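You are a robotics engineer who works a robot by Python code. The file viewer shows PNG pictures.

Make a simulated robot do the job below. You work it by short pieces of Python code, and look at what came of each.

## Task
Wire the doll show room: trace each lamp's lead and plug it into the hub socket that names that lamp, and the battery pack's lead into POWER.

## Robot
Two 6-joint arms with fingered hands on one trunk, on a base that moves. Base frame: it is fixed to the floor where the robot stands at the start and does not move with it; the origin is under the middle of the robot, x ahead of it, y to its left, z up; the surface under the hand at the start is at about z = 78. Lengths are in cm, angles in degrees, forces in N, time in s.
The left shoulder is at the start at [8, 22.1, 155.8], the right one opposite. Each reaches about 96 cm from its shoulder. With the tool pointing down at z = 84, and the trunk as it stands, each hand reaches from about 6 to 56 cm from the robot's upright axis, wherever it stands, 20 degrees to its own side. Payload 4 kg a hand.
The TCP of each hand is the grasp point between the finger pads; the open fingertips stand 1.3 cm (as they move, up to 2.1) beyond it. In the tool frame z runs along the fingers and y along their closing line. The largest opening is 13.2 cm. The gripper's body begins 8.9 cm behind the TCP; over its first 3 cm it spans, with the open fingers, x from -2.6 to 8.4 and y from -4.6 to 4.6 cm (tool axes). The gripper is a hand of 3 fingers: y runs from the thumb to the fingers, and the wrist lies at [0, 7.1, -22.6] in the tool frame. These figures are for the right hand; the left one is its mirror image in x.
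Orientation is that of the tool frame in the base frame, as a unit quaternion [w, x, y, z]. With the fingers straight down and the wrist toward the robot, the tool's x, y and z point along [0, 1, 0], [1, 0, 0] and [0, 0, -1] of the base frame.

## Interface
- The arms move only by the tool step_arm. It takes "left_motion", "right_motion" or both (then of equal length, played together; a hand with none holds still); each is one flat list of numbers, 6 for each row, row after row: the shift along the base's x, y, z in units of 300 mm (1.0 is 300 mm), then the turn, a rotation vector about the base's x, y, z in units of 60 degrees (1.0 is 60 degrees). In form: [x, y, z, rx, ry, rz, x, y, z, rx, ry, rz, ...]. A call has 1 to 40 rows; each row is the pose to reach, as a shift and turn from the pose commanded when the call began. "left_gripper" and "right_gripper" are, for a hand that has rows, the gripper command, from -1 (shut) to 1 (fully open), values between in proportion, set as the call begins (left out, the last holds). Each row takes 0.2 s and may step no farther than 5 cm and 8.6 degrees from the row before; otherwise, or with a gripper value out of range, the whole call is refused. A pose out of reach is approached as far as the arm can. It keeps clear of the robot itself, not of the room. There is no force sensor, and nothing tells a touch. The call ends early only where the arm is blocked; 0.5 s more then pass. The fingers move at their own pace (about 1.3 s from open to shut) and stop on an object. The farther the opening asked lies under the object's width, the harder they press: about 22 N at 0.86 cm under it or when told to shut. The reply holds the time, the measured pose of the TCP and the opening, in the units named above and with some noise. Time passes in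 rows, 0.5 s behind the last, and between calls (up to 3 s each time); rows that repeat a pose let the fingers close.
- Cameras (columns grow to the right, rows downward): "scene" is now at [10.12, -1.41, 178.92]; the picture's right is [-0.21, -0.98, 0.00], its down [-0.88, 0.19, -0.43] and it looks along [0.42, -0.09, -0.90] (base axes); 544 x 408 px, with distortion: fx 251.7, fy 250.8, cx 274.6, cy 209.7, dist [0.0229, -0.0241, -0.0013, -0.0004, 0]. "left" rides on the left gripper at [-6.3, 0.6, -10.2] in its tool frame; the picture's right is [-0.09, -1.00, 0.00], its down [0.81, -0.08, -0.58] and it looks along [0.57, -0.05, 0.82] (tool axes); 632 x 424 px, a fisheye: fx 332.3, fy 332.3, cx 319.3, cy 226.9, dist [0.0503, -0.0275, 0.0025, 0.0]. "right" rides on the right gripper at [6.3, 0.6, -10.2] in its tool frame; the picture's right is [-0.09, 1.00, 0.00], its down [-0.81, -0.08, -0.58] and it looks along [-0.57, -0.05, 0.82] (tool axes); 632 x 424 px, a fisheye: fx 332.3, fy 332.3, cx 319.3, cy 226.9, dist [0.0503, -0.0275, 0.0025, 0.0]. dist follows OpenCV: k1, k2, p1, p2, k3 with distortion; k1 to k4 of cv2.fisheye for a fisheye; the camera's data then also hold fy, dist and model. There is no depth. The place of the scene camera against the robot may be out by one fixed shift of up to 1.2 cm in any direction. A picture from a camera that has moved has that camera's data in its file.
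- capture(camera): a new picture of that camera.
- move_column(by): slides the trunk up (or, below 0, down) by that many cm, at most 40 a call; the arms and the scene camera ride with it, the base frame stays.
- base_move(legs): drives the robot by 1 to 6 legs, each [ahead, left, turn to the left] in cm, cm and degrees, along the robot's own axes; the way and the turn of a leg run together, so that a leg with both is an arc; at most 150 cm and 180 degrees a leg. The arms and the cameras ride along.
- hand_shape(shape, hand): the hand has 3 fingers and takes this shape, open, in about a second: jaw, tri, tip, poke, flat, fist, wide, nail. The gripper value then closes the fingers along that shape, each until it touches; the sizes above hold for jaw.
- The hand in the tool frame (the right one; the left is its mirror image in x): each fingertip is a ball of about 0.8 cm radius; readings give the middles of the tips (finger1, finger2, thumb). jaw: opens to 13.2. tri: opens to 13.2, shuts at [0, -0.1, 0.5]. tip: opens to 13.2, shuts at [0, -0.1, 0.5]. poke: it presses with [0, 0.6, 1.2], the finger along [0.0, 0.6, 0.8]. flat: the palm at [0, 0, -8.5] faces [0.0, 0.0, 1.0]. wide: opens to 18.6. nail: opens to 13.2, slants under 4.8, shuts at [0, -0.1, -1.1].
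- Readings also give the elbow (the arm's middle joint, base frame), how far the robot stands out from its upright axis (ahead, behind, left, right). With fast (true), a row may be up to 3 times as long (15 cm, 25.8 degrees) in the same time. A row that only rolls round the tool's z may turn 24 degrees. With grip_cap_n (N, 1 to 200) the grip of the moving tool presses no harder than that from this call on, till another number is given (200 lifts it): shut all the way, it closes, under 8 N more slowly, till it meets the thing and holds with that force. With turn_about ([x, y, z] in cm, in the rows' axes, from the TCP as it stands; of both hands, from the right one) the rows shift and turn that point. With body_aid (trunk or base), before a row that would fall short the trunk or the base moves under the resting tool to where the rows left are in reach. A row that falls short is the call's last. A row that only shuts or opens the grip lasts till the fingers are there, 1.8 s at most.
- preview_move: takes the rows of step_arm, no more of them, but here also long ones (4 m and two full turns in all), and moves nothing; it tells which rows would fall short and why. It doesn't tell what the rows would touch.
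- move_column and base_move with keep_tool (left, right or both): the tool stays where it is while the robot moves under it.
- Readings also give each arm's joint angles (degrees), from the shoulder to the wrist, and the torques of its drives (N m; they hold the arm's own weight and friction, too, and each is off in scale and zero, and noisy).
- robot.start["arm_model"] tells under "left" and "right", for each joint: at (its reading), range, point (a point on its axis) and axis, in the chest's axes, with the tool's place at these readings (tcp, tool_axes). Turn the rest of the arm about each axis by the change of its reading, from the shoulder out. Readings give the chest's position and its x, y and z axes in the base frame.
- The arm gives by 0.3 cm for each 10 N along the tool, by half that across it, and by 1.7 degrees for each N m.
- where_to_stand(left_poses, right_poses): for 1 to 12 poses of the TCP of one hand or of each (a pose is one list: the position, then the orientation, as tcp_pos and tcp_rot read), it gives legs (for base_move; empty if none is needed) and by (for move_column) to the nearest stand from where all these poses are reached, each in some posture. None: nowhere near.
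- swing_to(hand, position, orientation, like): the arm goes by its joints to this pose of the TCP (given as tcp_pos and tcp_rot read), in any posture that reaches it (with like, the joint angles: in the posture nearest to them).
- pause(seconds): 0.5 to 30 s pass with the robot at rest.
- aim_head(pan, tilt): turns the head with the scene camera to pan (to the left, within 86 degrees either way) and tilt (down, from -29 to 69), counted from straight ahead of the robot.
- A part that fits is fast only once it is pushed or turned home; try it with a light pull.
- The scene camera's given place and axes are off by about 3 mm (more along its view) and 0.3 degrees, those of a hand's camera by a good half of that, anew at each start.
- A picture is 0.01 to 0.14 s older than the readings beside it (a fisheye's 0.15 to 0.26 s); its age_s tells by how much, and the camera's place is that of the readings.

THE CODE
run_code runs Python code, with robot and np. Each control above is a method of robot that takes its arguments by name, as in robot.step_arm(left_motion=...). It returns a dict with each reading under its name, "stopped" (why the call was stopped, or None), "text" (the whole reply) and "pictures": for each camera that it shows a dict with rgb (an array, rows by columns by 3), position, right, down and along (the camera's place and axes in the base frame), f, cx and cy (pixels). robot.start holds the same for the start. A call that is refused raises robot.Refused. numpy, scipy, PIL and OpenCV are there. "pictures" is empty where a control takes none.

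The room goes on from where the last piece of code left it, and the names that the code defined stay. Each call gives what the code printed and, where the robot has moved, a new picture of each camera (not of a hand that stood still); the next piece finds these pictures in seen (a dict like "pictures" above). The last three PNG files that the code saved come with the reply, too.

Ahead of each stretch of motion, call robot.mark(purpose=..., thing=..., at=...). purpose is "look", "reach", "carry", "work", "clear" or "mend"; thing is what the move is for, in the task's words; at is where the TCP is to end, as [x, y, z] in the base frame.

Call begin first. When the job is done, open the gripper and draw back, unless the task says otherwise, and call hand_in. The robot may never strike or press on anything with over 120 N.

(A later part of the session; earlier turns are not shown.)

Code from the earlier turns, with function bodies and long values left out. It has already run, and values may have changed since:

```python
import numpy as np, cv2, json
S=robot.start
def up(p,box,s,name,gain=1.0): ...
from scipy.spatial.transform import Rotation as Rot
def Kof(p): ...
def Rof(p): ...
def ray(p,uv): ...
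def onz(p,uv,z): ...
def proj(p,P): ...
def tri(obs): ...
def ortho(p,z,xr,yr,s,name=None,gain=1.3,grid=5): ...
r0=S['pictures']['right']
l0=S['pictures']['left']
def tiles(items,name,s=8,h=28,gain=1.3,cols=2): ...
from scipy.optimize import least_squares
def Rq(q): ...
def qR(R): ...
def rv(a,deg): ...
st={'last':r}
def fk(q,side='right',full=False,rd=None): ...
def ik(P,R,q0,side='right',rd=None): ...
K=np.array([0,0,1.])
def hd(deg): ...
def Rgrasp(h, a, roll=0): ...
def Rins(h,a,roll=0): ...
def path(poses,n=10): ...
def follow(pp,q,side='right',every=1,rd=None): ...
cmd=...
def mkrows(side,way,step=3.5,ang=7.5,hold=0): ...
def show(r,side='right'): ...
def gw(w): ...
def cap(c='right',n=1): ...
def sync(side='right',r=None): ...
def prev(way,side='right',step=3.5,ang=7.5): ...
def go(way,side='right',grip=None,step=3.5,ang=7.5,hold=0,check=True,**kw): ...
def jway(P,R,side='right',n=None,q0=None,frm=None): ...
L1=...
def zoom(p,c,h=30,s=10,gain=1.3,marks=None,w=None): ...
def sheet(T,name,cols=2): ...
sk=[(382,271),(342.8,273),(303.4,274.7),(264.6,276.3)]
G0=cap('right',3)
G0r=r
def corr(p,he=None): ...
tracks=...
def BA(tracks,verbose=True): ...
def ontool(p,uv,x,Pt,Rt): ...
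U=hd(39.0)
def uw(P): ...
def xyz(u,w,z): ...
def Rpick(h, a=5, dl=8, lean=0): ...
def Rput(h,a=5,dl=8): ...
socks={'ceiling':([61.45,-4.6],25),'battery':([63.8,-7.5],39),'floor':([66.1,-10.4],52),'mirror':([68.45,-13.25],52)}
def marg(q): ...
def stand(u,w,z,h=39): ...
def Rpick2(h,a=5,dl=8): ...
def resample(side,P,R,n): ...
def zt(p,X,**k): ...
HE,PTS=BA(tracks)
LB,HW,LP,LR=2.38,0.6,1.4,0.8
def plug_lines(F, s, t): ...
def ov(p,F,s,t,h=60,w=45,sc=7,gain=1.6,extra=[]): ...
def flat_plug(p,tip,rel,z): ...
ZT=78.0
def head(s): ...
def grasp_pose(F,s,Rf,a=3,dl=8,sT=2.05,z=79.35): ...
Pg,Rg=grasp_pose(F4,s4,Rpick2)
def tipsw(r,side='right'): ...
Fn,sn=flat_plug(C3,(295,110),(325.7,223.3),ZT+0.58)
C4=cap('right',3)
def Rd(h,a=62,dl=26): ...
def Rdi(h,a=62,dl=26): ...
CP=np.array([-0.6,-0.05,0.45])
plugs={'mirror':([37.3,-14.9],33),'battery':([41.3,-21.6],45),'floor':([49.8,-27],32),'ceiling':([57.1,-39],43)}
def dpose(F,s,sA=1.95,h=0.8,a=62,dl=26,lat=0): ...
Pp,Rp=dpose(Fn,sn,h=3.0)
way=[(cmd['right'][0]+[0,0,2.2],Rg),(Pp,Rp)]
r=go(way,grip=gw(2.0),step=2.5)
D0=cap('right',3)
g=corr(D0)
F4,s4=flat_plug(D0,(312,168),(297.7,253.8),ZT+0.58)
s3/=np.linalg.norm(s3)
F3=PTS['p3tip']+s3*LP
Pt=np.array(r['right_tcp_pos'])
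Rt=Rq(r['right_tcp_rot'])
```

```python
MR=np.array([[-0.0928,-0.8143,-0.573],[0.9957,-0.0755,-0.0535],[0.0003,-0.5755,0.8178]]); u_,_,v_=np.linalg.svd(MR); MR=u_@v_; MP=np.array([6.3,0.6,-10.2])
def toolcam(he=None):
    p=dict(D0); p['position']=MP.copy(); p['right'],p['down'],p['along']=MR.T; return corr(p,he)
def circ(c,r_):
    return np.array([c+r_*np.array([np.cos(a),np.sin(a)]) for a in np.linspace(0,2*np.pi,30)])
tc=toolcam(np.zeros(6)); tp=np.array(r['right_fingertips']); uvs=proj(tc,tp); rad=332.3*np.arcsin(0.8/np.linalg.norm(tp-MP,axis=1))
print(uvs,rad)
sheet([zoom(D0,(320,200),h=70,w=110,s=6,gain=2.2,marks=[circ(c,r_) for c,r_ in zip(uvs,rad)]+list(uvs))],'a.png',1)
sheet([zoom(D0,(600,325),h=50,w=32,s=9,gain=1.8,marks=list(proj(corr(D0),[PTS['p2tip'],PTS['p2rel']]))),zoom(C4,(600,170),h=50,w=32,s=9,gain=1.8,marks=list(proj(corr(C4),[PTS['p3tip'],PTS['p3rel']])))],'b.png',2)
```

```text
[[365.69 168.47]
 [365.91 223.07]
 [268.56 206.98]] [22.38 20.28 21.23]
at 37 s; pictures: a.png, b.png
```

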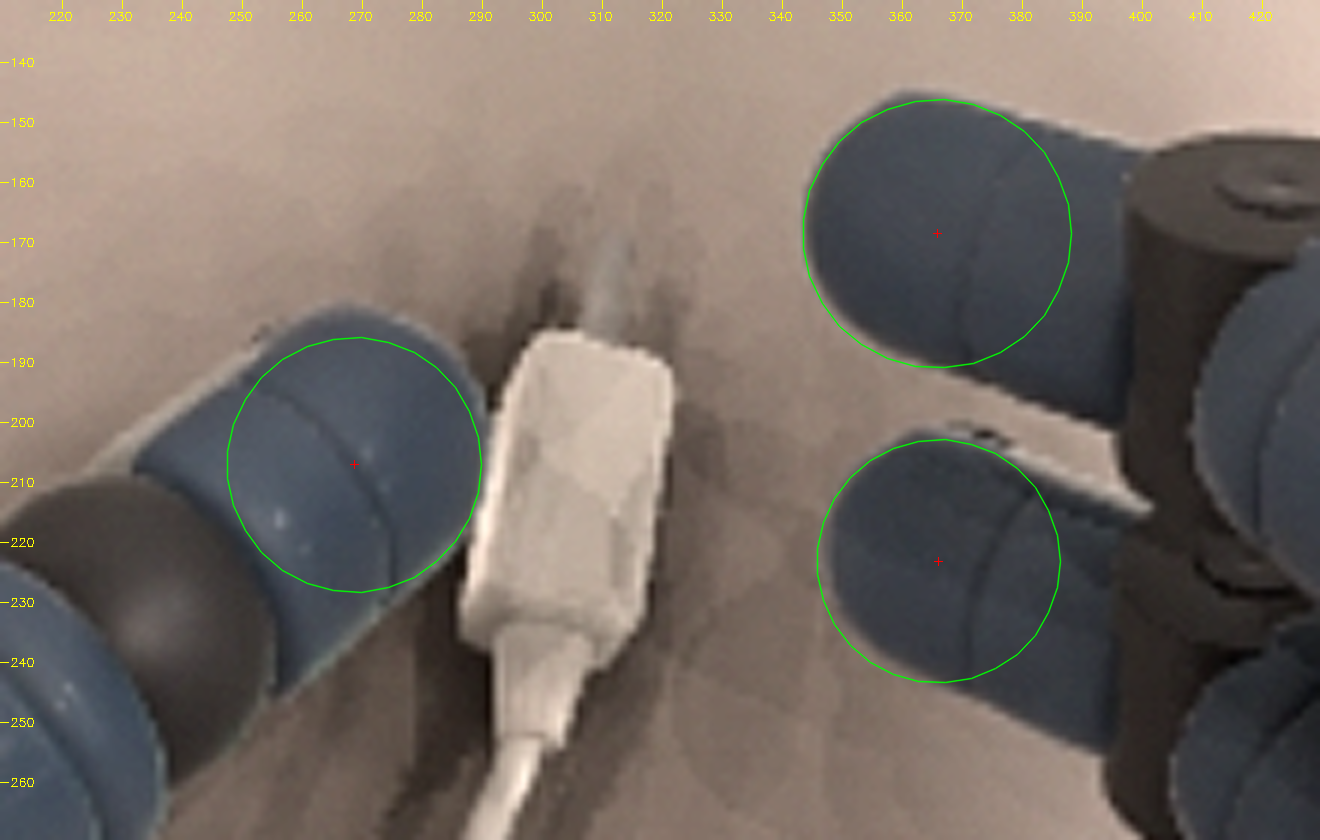

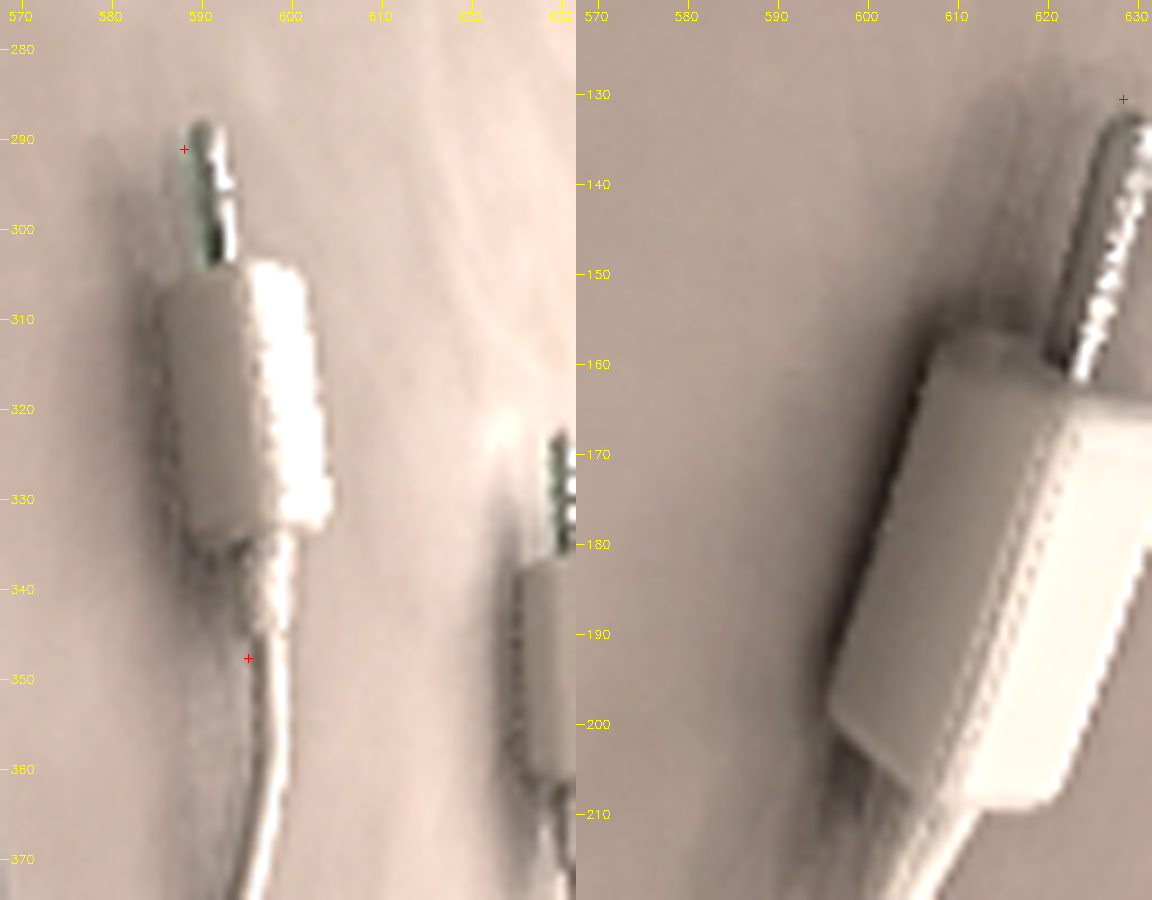

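```python
tracks['p2tip']+=[(D0,(590.3,288))]; tracks['p2rel']+=[(D0,(597.5,345))]; tracks['p3tip']+=[(C4,(629.5,132))]
tipobs=[(tp[0],(366,167)),(tp[1],(366.7,221.5)),(tp[2],(268.3,204.5))]
def BA2(tracks):
    keys=list(tracks); X0=np.array([tri(tracks[k])[0] for k in keys]); V={}
    for k in keys:
        for p,uv in tracks[k]: V.setdefault(id(p),p)
    ids=list(V); nv=len(ids)
    def cams(x): return {i:corr(corr(V[i],x[:6]),x[6+6*j:12+6*j]) for j,i in enumerate(ids)}
    def f(x):
        res=[]; X=x[6+6*nv:].reshape(-1,3); C=cams(x)
        for k,Xi in zip(keys,X):
            for p,uv in tracks[k]: res+=list((proj(C[id(p)],Xi)-uv)/0.5)
        tc=toolcam(x[:6])
        for P,uv in tipobs: res+=list((proj(tc,P)-uv)/1.5)
        return np.r_[res,x[:3]/0.15,x[3:6]/0.17,(x[6:6+6*nv].reshape(-1,6)/[.07,.07,.07,.08,.08,.08]).ravel()]
    s=least_squares(f,np.r_[np.zeros(6+6*nv),X0.ravel()],loss='soft_l1')
    sd=np.sqrt(np.diag(np.linalg.inv(s.jac.T@s.jac)))
    print('he',s.x[:6],sd[:6]); print(s.x[6:6+6*nv].reshape(-1,6))
    X=s.x[6+6*nv:].reshape(-1,3)
    for k,x_,d in zip(keys,X,sd[6+6*nv:].reshape(-1,3)): print(k,x_,d)
    return s.x[:6],dict(zip(keys,X))
HE,PTS=BA2(tracks)
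F4,s4=flat_plug(D0,(312,168),(297.7,253.5),ZT+0.58)
def camtool(p):
    R=Rof(p)@MR.T; return np.array(p['position'])-R@MP,R
print(camtool(D0)[0],r['right_tcp_pos'],cmd['right'][0])
```

```text
he [ 0.01  0.06  0.14  0.01  0.07 -0.07] [0.04 0.04 0.09 0.13 0.11 0.12]
[[-0.   -0.03 -0.    0.01 -0.    0.11]
 [ 0.1   0.06 -0.03 -0.01  0.02  0.01]
 [-0.01  0.03 -0.02 -0.01  0.01  0.01]
 [ 0.01 -0.03  0.05  0.   -0.01 -0.03]
 [ 0.   -0.01  0.01  0.   -0.01 -0.01]
 [ 0.1  -0.01  0.03  0.    0.03 -0.02]
 [-0.   -0.03 -0.01  0.01  0.   -0.01]
 [ 0.    0.02  0.    0.01  0.01 -0.04]]
p1tip [ 34.67 -16.67  78.74] [0.1  0.08 0.12]
p2tip [ 39.03 -24.03  78.75] [0.07 0.06 0.1 ]
p2rel [ 42.26 -20.76  78.84] [0.07 0.06 0.1 ]
p3tip [ 46.98 -28.88  78.71] [0.06 0.06 0.09]
p3rel [ 50.92 -26.45  78.85] [0.06 0.06 0.1 ]
p4rel [ 58.05 -38.34  78.86] [0.06 0.06 0.12]
xA [ 68.17 -24.16  78.45] [0.13 0.08 0.21]
xB [ 58.66 -20.17  78.4 ] [0.08 0.06 0.14]
sM [ 68.6  -13.17  80.45] [0.14 0.08 0.23]
clip [ 73.26 -14.96  79.37] [0.2  0.08 0.28]
p4tip [ 54.71 -41.45  78.87] [0.06 0.06 0.13]
len 4.67 F [ 55.39 -40.94  78.58] heading 46.1
[ 57.35 -39.21  81.81] [57.35, -39.03, 81.75] [ 57.3  -39.02  81.71]
at 37 s; pictures: none, as the robot has not moved
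```

```python
ZT=78.2
F4,s4=flat_plug(D0,(312,168),(297.7,253.5),ZT+0.58)
def rel_target(p,P,R):
    # command that brings the hand, as the picture p sees it, to (P,R)
    Pc,Rc=camtool(p); return cmd['right'][0]+(P-Pc),R@Rc.T@cmd['right'][1]
Pt_,Rt_=dpose(F4,s4,sA=1.9,h=1.08)
Pq,Rq_=rel_target(D0,Pt_,Rt_); print(Pq,Pt_)
r=go([(Pq+[0,0,1.2],Rq_,1.2),(Pq,Rq_,0.6)])
D1=cap('right',2)
Pc,Rc=camtool(D1); print(Pc,(np.array(r['right_fingertips'])@Rc.T+Pc))
sheet([ov(D1,F4,s4,K,h=80,w=110,sc=6,gain=2.2)],'a.png',1)
```

```text
len 4.6 F [ 55.51 -40.88  78.78] heading 46.1
[ 57.03 -39.39  79.89] [ 57.07 -39.57  79.99]
t 38.2 stopped None tcp [ 57.02 -39.52  79.89] err [-0.01 -0.13  0.  ] rot err [-0.27 -0.07 -0.24] w 1.94
 tips [[1.19, 1.77, 0.47], [-1.19, 1.74, 0.51], [0.0, -1.9, 0.34]] q [4.2, 21.4, 0.0, 47.1, -43.1, -100.1, -142.3] tq [-0.05, 13.84, 0.08, 7.23, -0.39, -0.35, 0.01] chest [6.15, -37.09, 142.77]
[ 57.07 -39.38  79.95] [[ 55.41 -39.54  81.35]
 [ 55.36 -38.15  79.43]
 [ 58.36 -40.51  79.06]]
at 38 s; pictures: scene, right, a.png
```

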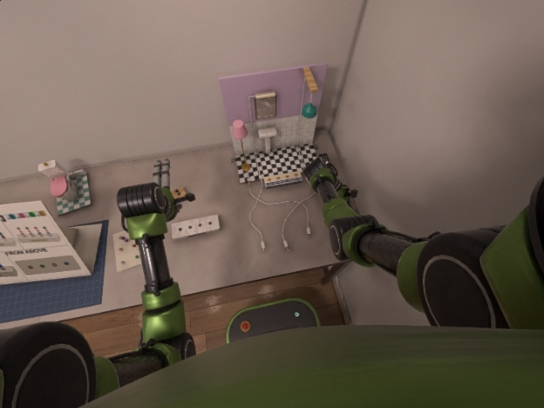

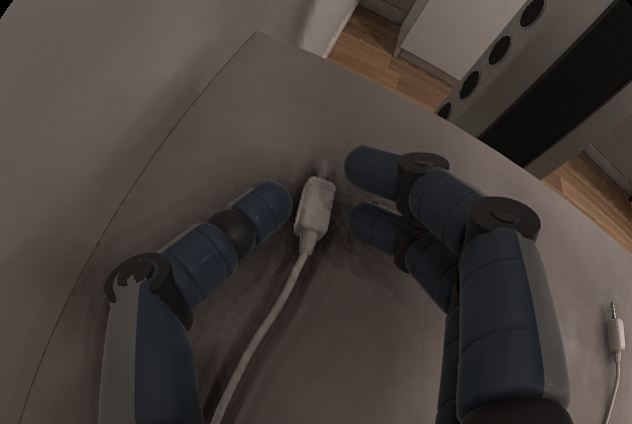

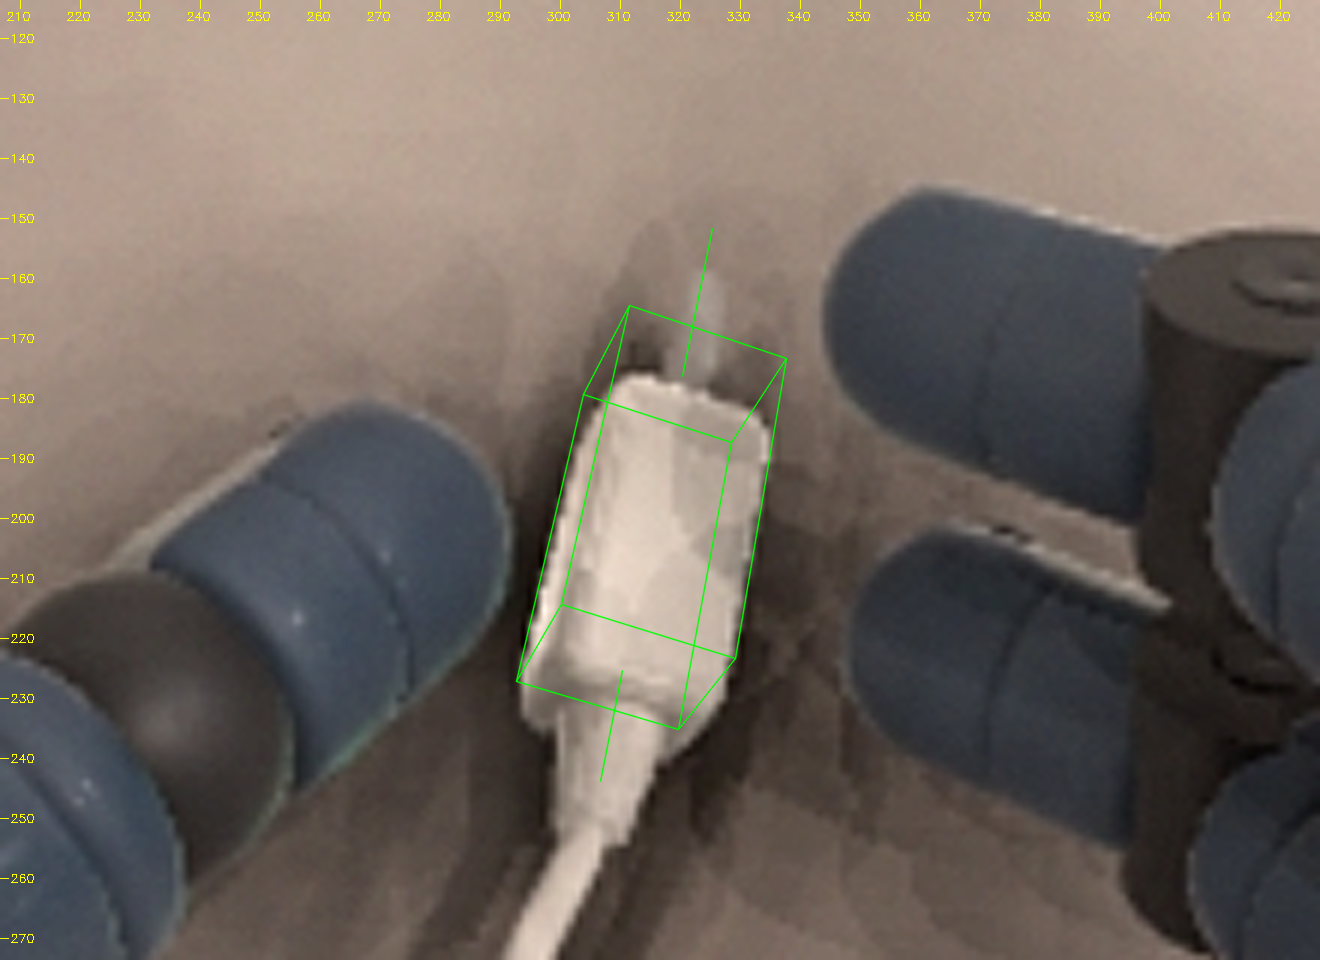

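```python
D1b=cap('right',3); print(D1['position'],D1b['position'],D1['along'],D1b['along'])
corner=onz(corr(D0),(245.3,44.3),ZT); print('corner',uw(corner),proj(corr(D1b),corner))
sheet([zoom(D0,(245,45),h=25,s=9,gain=1.8),zoom(D1b,(257,32),h=25,s=9,gain=1.8,marks=[proj(corr(D1b),corner)]),zoom(D1b,(612,325),h=25,s=9,gain=1.5,marks=list(proj(corr(D1b),[PTS['p2tip'],PTS['p2rel']])))],'b.png',3)
F4b,s4b=flat_plug(D1b,(324.5,158),(305.5,254),ZT+0.58)
sheet([ov(D1b,F4b,s4b,K,h=80,w=110,sc=6,gain=2.2)],'a.png',1)
```

```text
[ 62.97 -36.4   89.97] [ 62.97 -36.4   89.97] [-0.47 -0.2  -0.86] [-0.47 -0.2  -0.86]
corner [ 7.82 73.7  78.2 ] [257.22  24.79]
len 4.62 F [ 55.76 -40.58  78.78] heading 46.3
at 38 s; pictures: b.png, a.png
```

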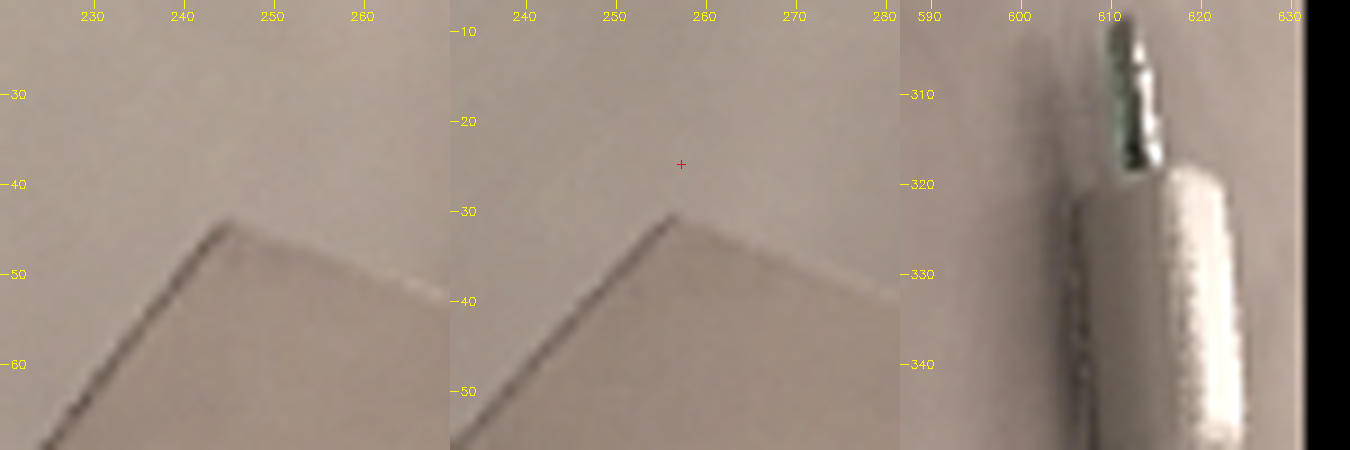

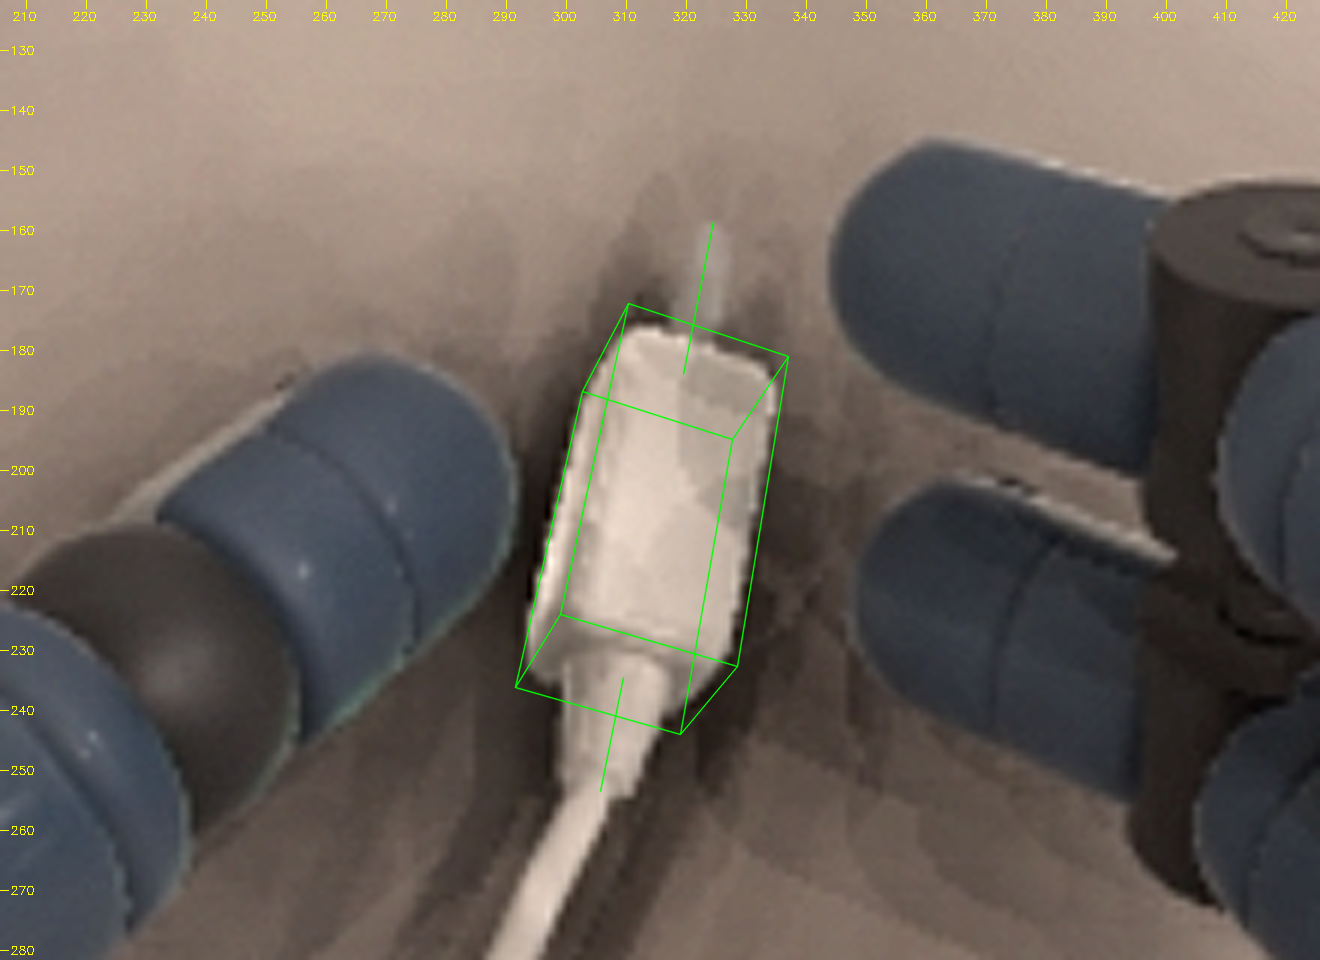

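```python
def inhand(p,F,s):
    Pc,Rc=camtool(p); C=Pc+Rc@CP; y=np.cross(K,s); d=C-F
    print('pinch at s %.2f lat %.2f h %.2f'%(d@s,d@y,C[2]-ZT))
inhand(D1b,F4b,s4b)
Pt_,Rt_=dpose(F4b,s4b,sA=1.9,h=1.03)
Pq,Rq_=rel_target(D1b,Pt_,Rt_); print(Pq-cmd['right'][0])
r=go([(Pq,Rq_,0.3)])
D2=cap('right',2)
sheet([zoom(D2,(320,200),h=70,w=90,s=6,gain=2.2)],'a.png',1)
```

```text
pinch at s 1.65 lat 0.10 h 1.04
[ 0.25  0.11 -0.01]
t 39.0 stopped None tcp [ 57.16 -39.41  79.98] err [-0.12 -0.14  0.1 ] rot err [-0.06  0.09 -0.06] w 1.94
 tips [[1.19, 1.77, 0.47], [-1.19, 1.74, 0.51], [0.0, -1.9, 0.34]] q [4.2, 21.7, 0.0, 46.8, -42.9, -99.6, -142.7] tq [-0.89, 14.55, 0.14, 6.46, -0.34, -0.42, 0.03] chest [6.12, -37.1, 142.77]
at 39 s; pictures: scene, a.png
```

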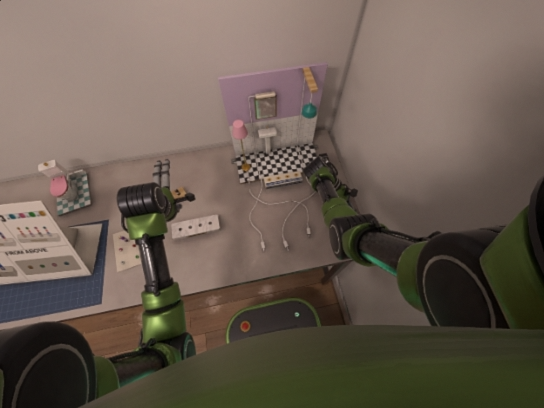

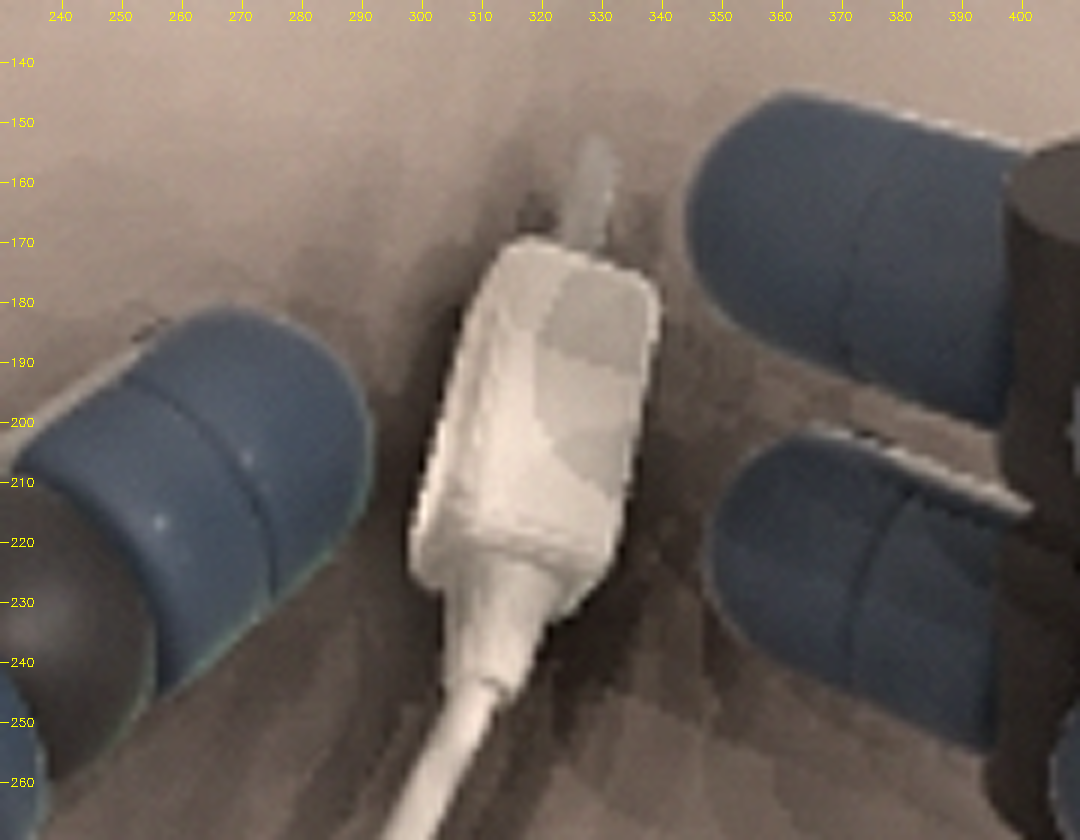

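```python
F4c,s4c=flat_plug(D2,(329.3,152),(310,245),ZT+0.58); inhand(D2,F4c,s4c)
Pq=cmd['right'][0]+[0,0,-0.27]-s4c*0.05
r=go([(Pq,cmd['right'][1],0.14)],grip=gw(0.35),hold=4)
D3=cap('right',1); D3b=cap('right',1)
sheet([zoom(c,(320,200),h=70,w=75,s=5,gain=2.2) for c in(D3,D3b)],'a.png',2)
```

```text
len 4.61 F [ 55.61 -40.69  78.78] heading 46.2
pinch at s 2.00 lat -0.01 h 0.96
t 40.6 stopped None tcp [ 57.2  -39.34  79.69] err [-0.04 -0.03  0.08] rot err [-0.06  0.09 -0.06] w 0.62
 tips [[1.14, 0.43, 0.34], [-1.19, 1.26, 0.5], [0.06, -0.98, 0.31]] q [4.2, 22.0, 0.0, 45.9, -42.8, -99.2, -142.2] tq [-0.06, 14.99, -0.47, 7.04, -0.54, -0.64, -0.19] chest [6.12, -37.1, 142.77]
at 41 s; pictures: scene, right, a.png
```

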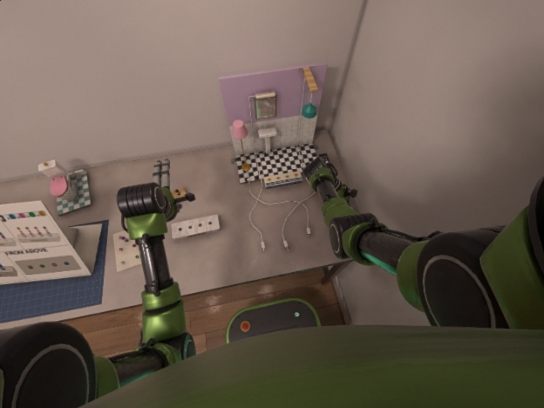

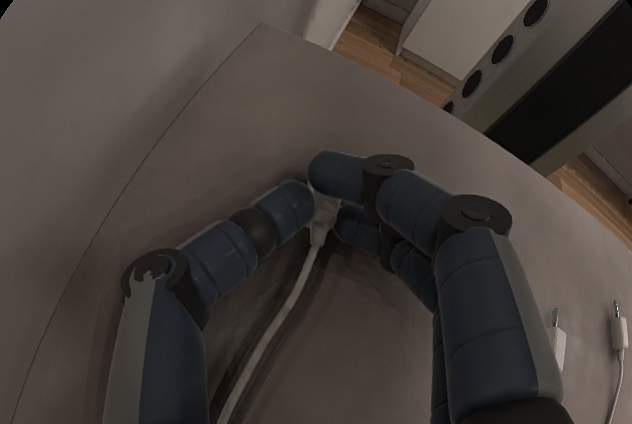

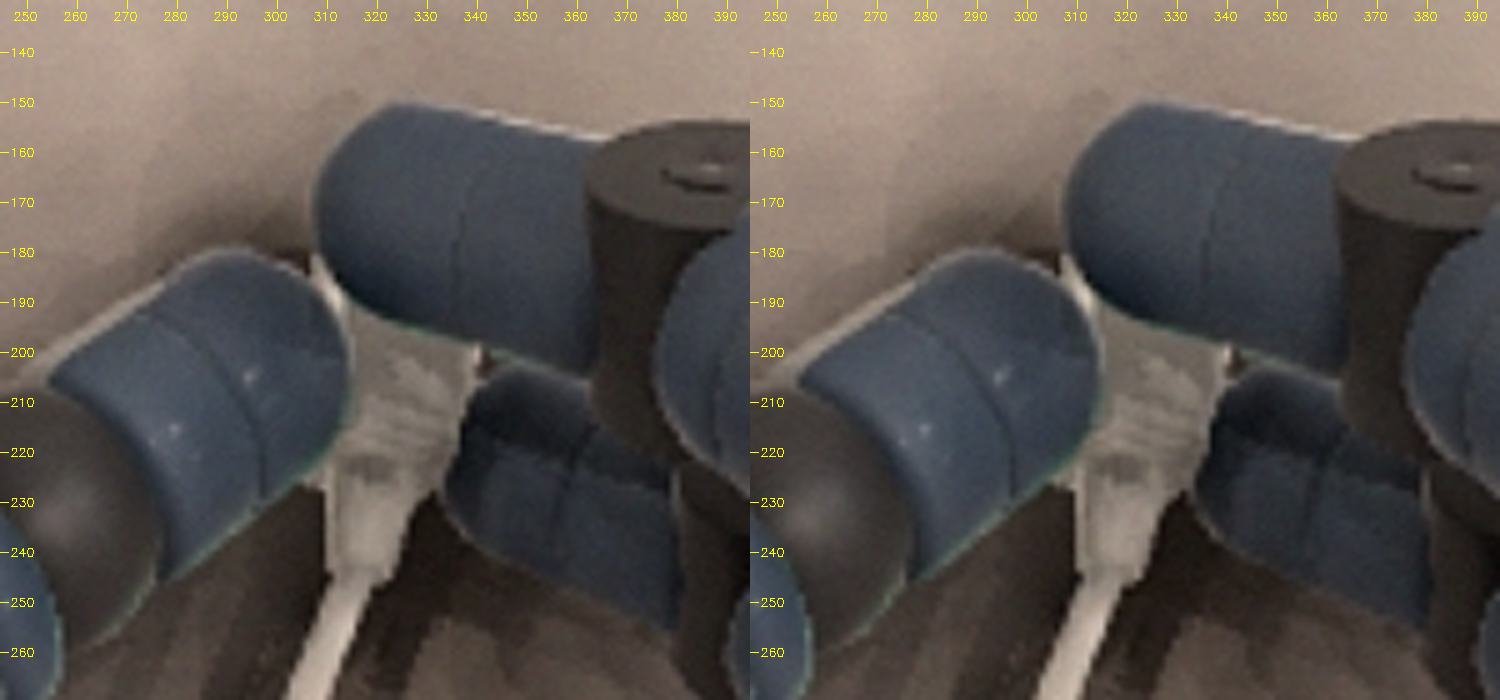

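```python
Pc,Rc=camtool(D3b); print((np.array(r['right_fingertips'])@Rc.T+Pc))
robot.mark(purpose='carry',thing="ceiling lamp's plug",at=[61.5,-4.6,83])
r=go([(cmd['right'][0]+[0,0,3.0]+U*0.5,cmd['right'][1],0.8)])
D4=cap('right',2)
sheet([zoom(c,(320,200),h=70,w=75,s=5,gain=2.2) for c in(D3b,D4)],'a.png',2)
```

```text
[[ 56.62 -40.14  80.61]
 [ 55.8  -38.43  79.01]
 [ 57.72 -40.12  79.22]]
t 41.9 stopped None tcp [ 57.59 -39.03  82.54] err [-0.04 -0.04 -0.07] rot err [0.06 0.02 0.03] w 0.59
 tips [[1.22, 0.54, 0.3], [-1.17, 1.16, 0.53], [0.06, -0.98, 0.31]] q [4.2, 19.9, 0.0, 54.7, -43.7, -104.0, -146.9] tq [-0.59, 14.55, 0.03, 6.94, -0.7, -0.71, -0.17] chest [6.11, -37.11, 142.77]
at 42 s; pictures: scene, right, a.png
```

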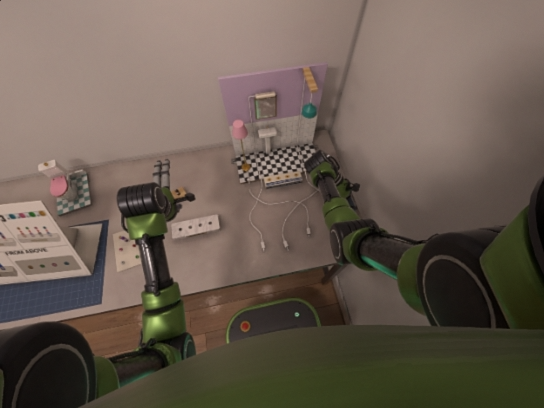

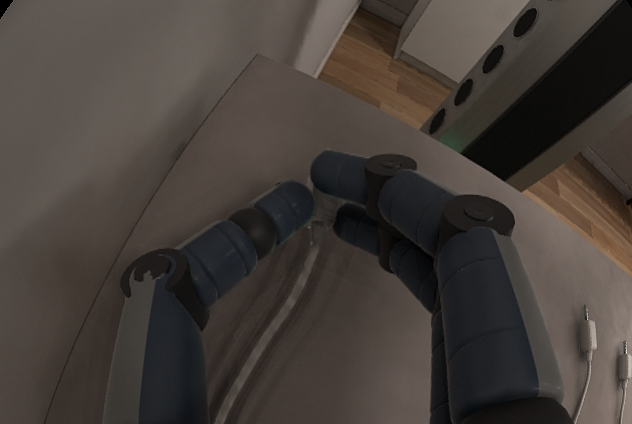

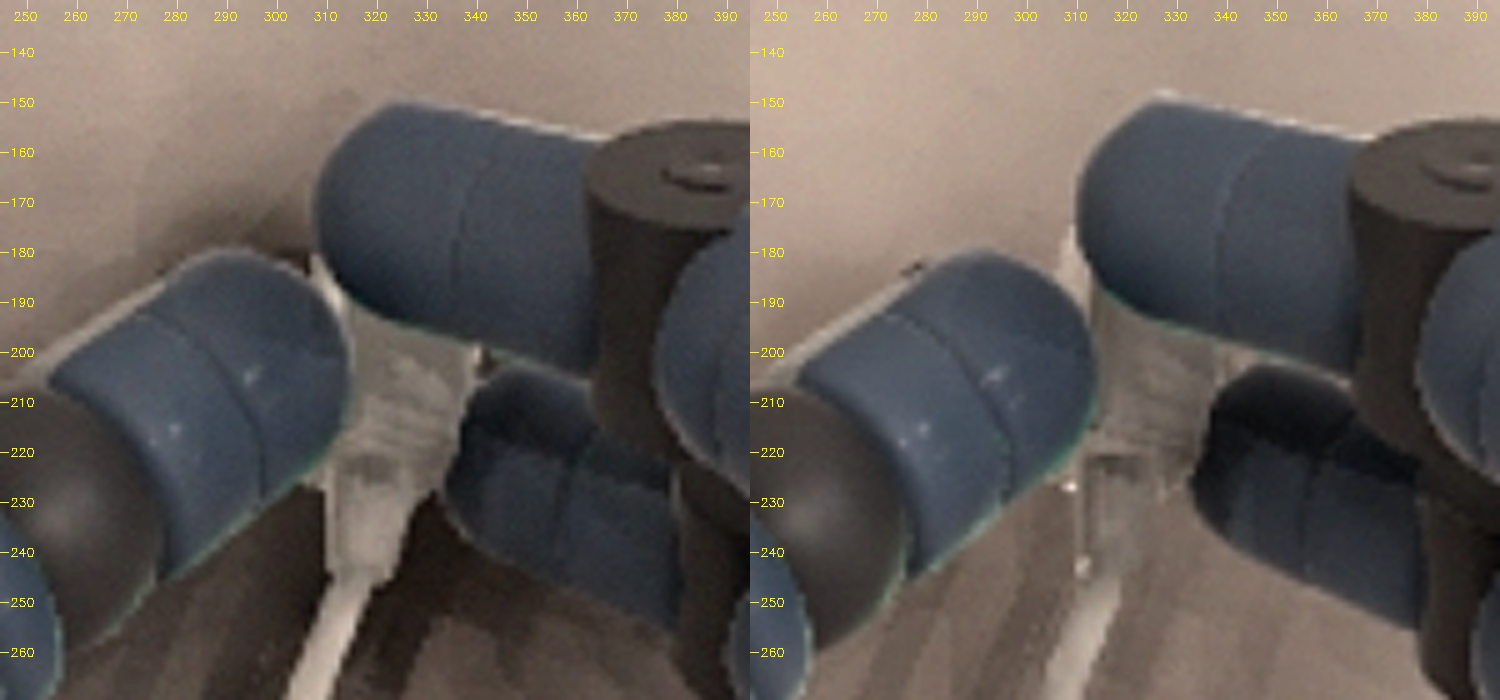

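```python
ML=np.diag([-1,1,1.])
MRl=np.array([[-0.0928,0.8143,0.573],[-0.9957,-0.0755,-0.0535],[0.0003,-0.5755,0.8178]]); u_,_,v_=np.linalg.svd(MRl); MRl=u_@v_; MPl=np.array([-6.3,0.6,-10.2])
print((Rq(S['left_tcp_rot']).T@Rof(l0)).round(3))
def Rleft(h,pitch):
    f=hd(h); p=np.radians(pitch); z=f*np.cos(p)-K*np.sin(p); x=-f*np.sin(p)-K*np.cos(p); return np.stack([x,np.cross(z,x),z],1)
def leftcam(P,R):
    p=dict(l0); p['position']=P+R@MPl; p['right'],p['down'],p['along']=(R@MRl).T; return p
ZH=80.5
SK={k:onz(corr(L1),uv,ZH) for k,uv in zip(['ceiling','battery','floor','mirror'],sk)}
print({k:uw(v) for k,v in SK.items()})
Rl=Rleft(39-30,22); Pl=xyz(37,24,92.5)-Rl@MPl
lc=leftcam(Pl,Rl); print(uw(Pl),proj(lc,list(SK.values())))
ql,e=ik(Pl,Rl,[0,0,0,90,-60,-60,0],'left'); print(ql.round(),e,uw(fk(ql,'left',True)[2][[3,5]]))
ql=follow(path([cmd['left'],(Pl,Rl)],8),r['left_joint angles'],'left',2)
# plug in the tool frame, from the pose on the table at the time of the pinch
Pc,Rc=camtool(D3b); F4d,s4d=flat_plug(D3b,(334.5,152),(315.7,245),ZT+0.58)
Fh=Rc.T@(F4d-Pc); sh=Rc.T@s4d; th_=Rc.T@K; print(Fh,sh,th_)
def put_pose(X,h=39,sh=None,th=None,Fh_=None):
    # pin tip at X, plug upright, its former top face toward -heading
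    A=np.stack([sh,th,np.cross(sh,th)],1); B=np.stack([K,-hd(h),np.cross(K,-hd(h))],1); R=B@A.T
    return X-R@(Fh_-sh*LP),R
Pa,Ra=put_pose(xyz(34,50,83),39,sh,th_,Fh); Pb,Rb=put_pose(SK['ceiling']+K*1.5,39,sh,th_,Fh)
q=follow(path([cmd['right'],(Pa,Ra),(Pb,Rb)],6),r['right_joint angles'],every=2)
```

```text
[[-0.09  0.81  0.57]
 [-1.   -0.08 -0.05]
 [ 0.   -0.57  0.82]]
{'ceiling': array([44.95, 42.26, 80.5 ]), 'battery': array([44.93, 45.98, 80.5 ]), 'floor': array([44.92, 49.69, 80.5 ]), 'mirror': array([44.95, 53.42, 80.5 ])}
[42.85 28.07 82.84] [[493.04 133.9 ]
 [522.03 124.67]
 [544.94 117.43]
 [563.13 111.4 ]]
[ -2.   7.   0.  64.  79. -67.   0.] 5.99470461443143e-12 [[ -2.81  10.75 106.06]
 [ 28.26  11.49  91.29]]
[39.03 12.6  94.94] [  1.  -3.   0. 113.  18. -94.  10.] 0.0 elbow [ -1. -14. 105.] wrist [ 25.   7. 113.]
[43.01 10.12 90.9 ] [  2.  -2.   0. 101.  36. -85.  14.] 0.0 elbow [ -0. -14. 105.] wrist [ 26.   9. 107.]
[46.98  7.63 86.87] [  1.   1.   0.  86.  55. -74.  12.] 0.0 elbow [  1. -12. 105.] wrist [ 27.  10. 100.]
[50.96  5.15 82.84] [ -2.   7.   0.  64.  79. -67.   0.] 0.0 elbow [  5. -10. 106.] wrist [29.  9. 91.]
len 4.57 F [ 55.37 -40.66  78.78] heading 45.9
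[-0.02  0.45  2.29] [-0.42 -0.21 -0.88] [ 0.79  0.39 -0.47]
[ 57.56 -32.11  83.91] [  -1.    9.    0.   84.  -38. -100. -134.] 0.0 elbow [ 33. -43. 106.] wrist [ 59. -21. 105.]
[ 57.49 -25.23  85.21] [  -9.   -1.    0.  101.  -39.  -87. -113.] 0.0 elbow [ 28. -47. 105.] wrist [ 51. -22. 108.]
[ 57.43 -18.35  86.51] [-19.  -9.   0. 105. -53. -71. -81.] 0.0 elbow [ 25. -51. 105.] wrist [ 43. -22. 105.]
[ 58.64 -14.05  86.18] [-21.  -2.   0.  97. -53. -72. -79.] 0.0 elbow [ 27. -47. 105.] wrist [ 44. -17. 105.]
[59.85 -9.75 85.84] [-22.   5.   0.  89. -54. -73. -77.] 0.0 elbow [ 29. -43. 106.] wrist [ 45. -13. 104.]
[61.06 -5.45 85.51] [-24.  12.   0.  80. -55. -72. -74.] 0.0 elbow [ 31. -39. 107.] wrist [ 47.  -9. 104.]
at 42 s; pictures: none, as the robot has not moved
```

```python
def poly(side,way,n):
    pts=[cmd[side]]+[(np.array(w[0],float),w[1]) for w in way]
    L=[max(np.linalg.norm(b[0]-a[0])/3.5,np.degrees(Rot.from_matrix(b[1]@a[1].T).magnitude())/7.5) for a,b in zip(pts[:-1],pts[1:])]
    c=np.r_[0,np.cumsum(L)]; out=[]
    for t in np.linspace(0,c[-1],n+1)[1:]:
        i=min(np.searchsorted(c,t-1e-9)-1,len(L)-1); i=max(i,0); f=(t-c[i])/max(L[i],1e-9); a,b=pts[i],pts[i+1]
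        out.append((a[0]+(b[0]-a[0])*f,Rot.from_rotvec(Rot.from_matrix(b[1]@a[1].T).as_rotvec()*f).as_matrix()@a[1]))
    return out
def go2(wr,wl,n,gr=None,gl=None,**kw):
    rr,ppr=mkrows('right',poly('right',wr,n),step=4.95,ang=8.55); rl,ppl=mkrows('left',poly('left',wl,n),step=4.95,ang=8.55)
    assert len(rr)==len(rl)==n,(len(rr),len(rl))
    a=dict(left_motion=[float(x) for x in np.ravel(rl)],right_motion=[float(x) for x in np.ravel(rr)])
    t=robot.preview_move(**a)['text']
    if 'fall short' in t: raise RuntimeError(t)
    if gr is not None: a['right_gripper']=float(gr)
    if gl is not None: a['left_gripper']=float(gl)
    r=robot.step_arm(**a,**kw); cmd['left']=ppl; cmd['right']=ppr; st['last']=r; show(r); show(r,'left')
    if r['stopped']: print(r['text'])
    return r
Pa,Ra=put_pose(xyz(35,48,83),39,sh,th_,Fh)
r=go2([(Pa,Ra)],[(Pl,Rl)],16,gl=gw(1.0))
E0=cap('right',2); E0l=cap('left',2); E0s=cap('scene',3)
up(E0s,(215,110,375,270),6,'a.png',1.4); up(E0l,(316,0,632,300),3.5,'b.png',1.4)
```

```text
t 45.6 stopped None tcp [ 56.8  -16.23  86.42] err [-0.15 -0.06 -0.09] rot err [0.26 0.04 0.19] w 0.49
 tips [[1.24, 0.75, 0.37], [-1.23, 1.2, 0.53], [0.03, -1.13, 0.4]] q [-21.8, -7.0, 0.0, 102.9, -53.3, -72.9, -78.7] tq [-0.01, 6.37, -0.05, 8.4, -0.67, 0.4, 0.12] chest [6.12, -37.05, 142.76]
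t 45.6 stopped None tcp [51.08  5.21 82.71] err [ 0.12  0.06 -0.13] rot err [-0.02  0.01  0.26] w 0.89
 tips [[-1.23, 1.24, 0.61], [1.19, 1.2, 0.47], [0.05, -1.41, 0.42]] q [-1.8, 6.7, 0.0, 64.3, 79.5, -66.7, 0.4] tq [-0.18, 8.17, -0.08, 9.34, 0.6, -0.27, -0.14] chest [6.12, -37.05, 142.76]
at 46 s; pictures: scene, right, left, a.png, b.png
```

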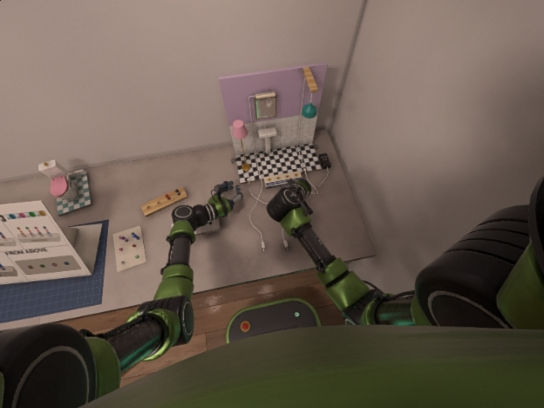

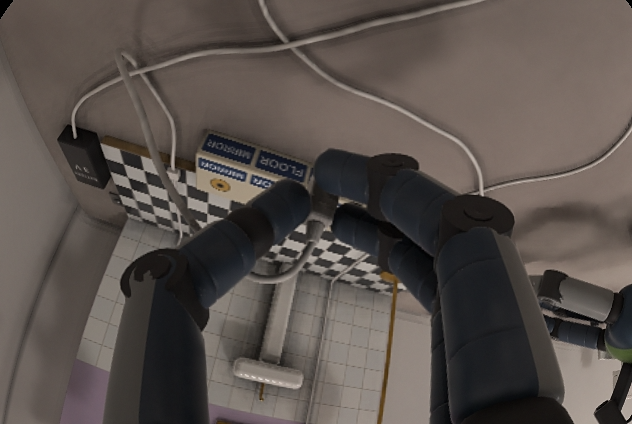

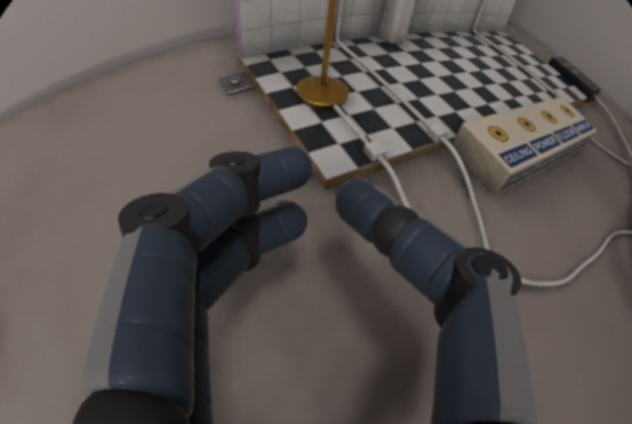

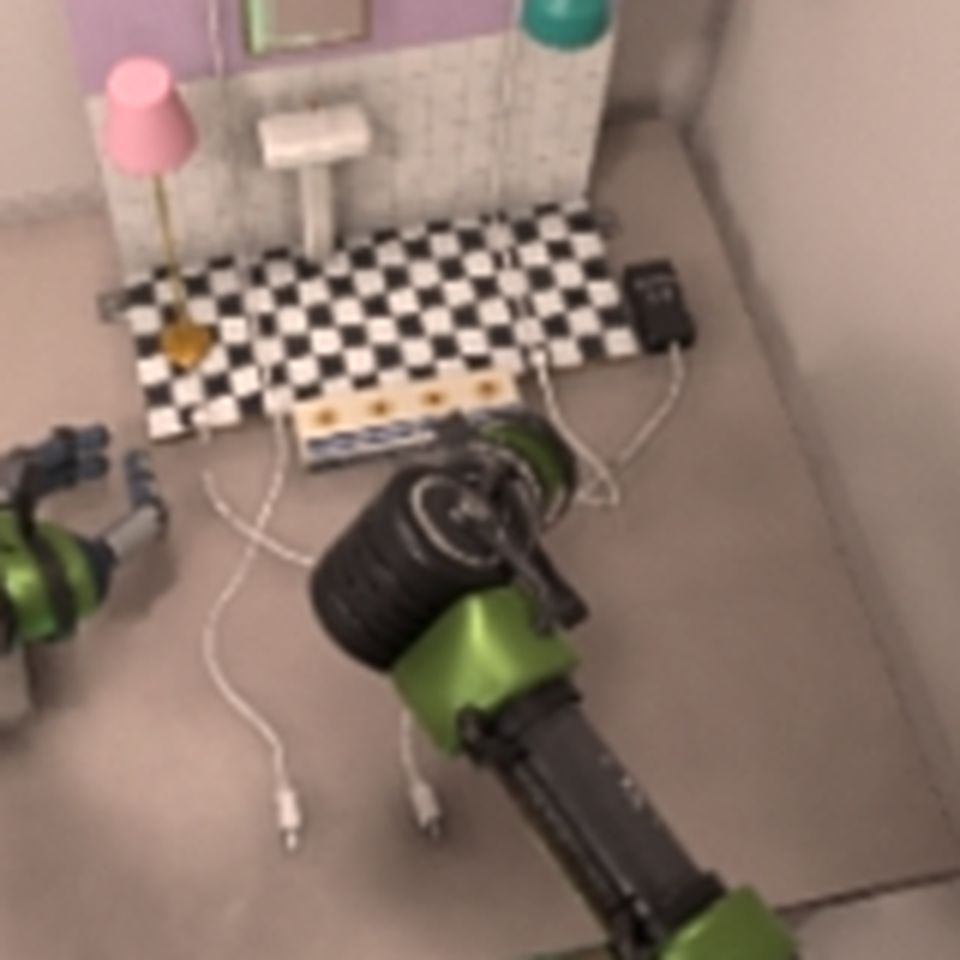

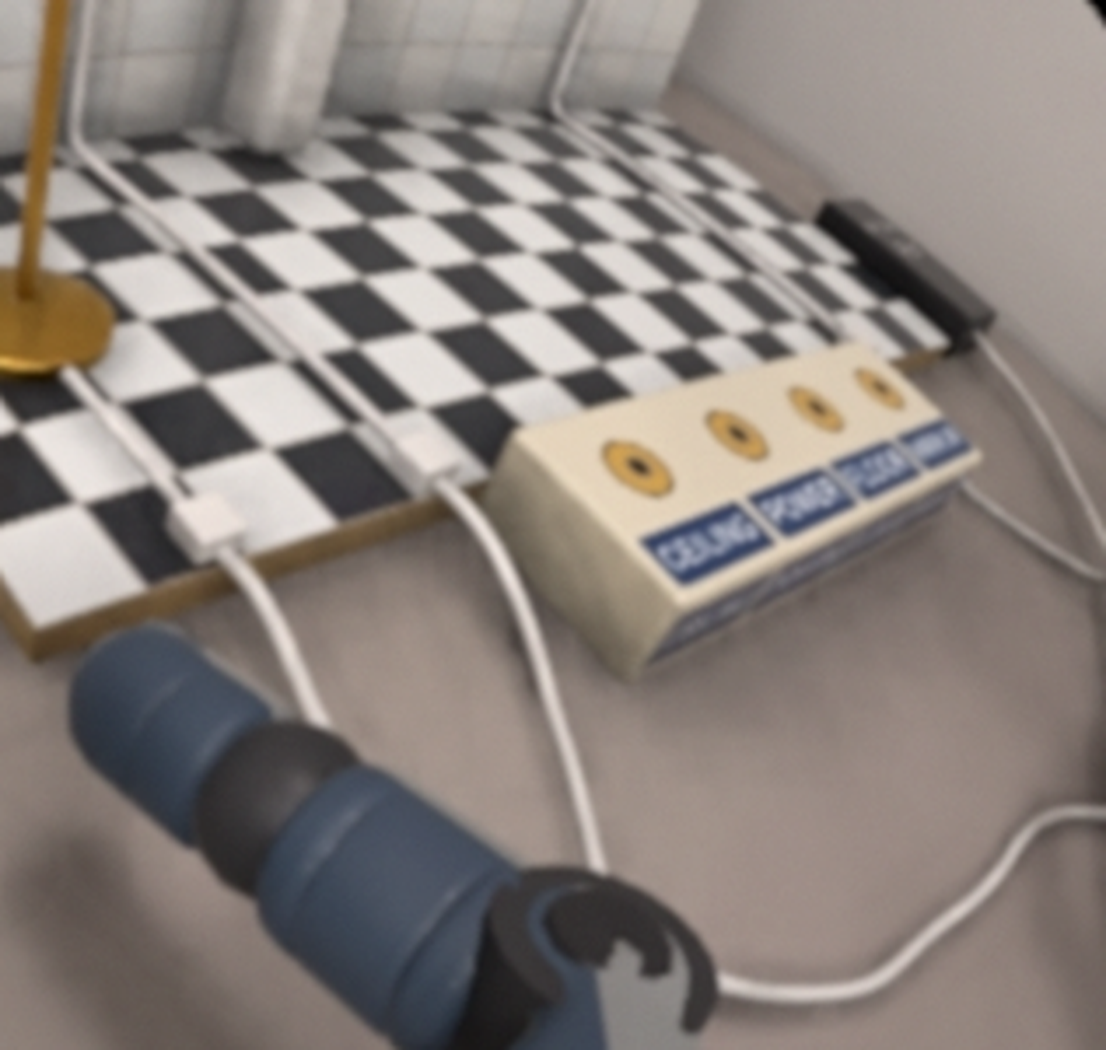

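```python
sheet([zoom(c,(320,200),h=70,w=75,s=5,gain=2.2) for c in(D4,E0)],'a.png',2)
```

```text
at 46 s; pictures: a.png
```

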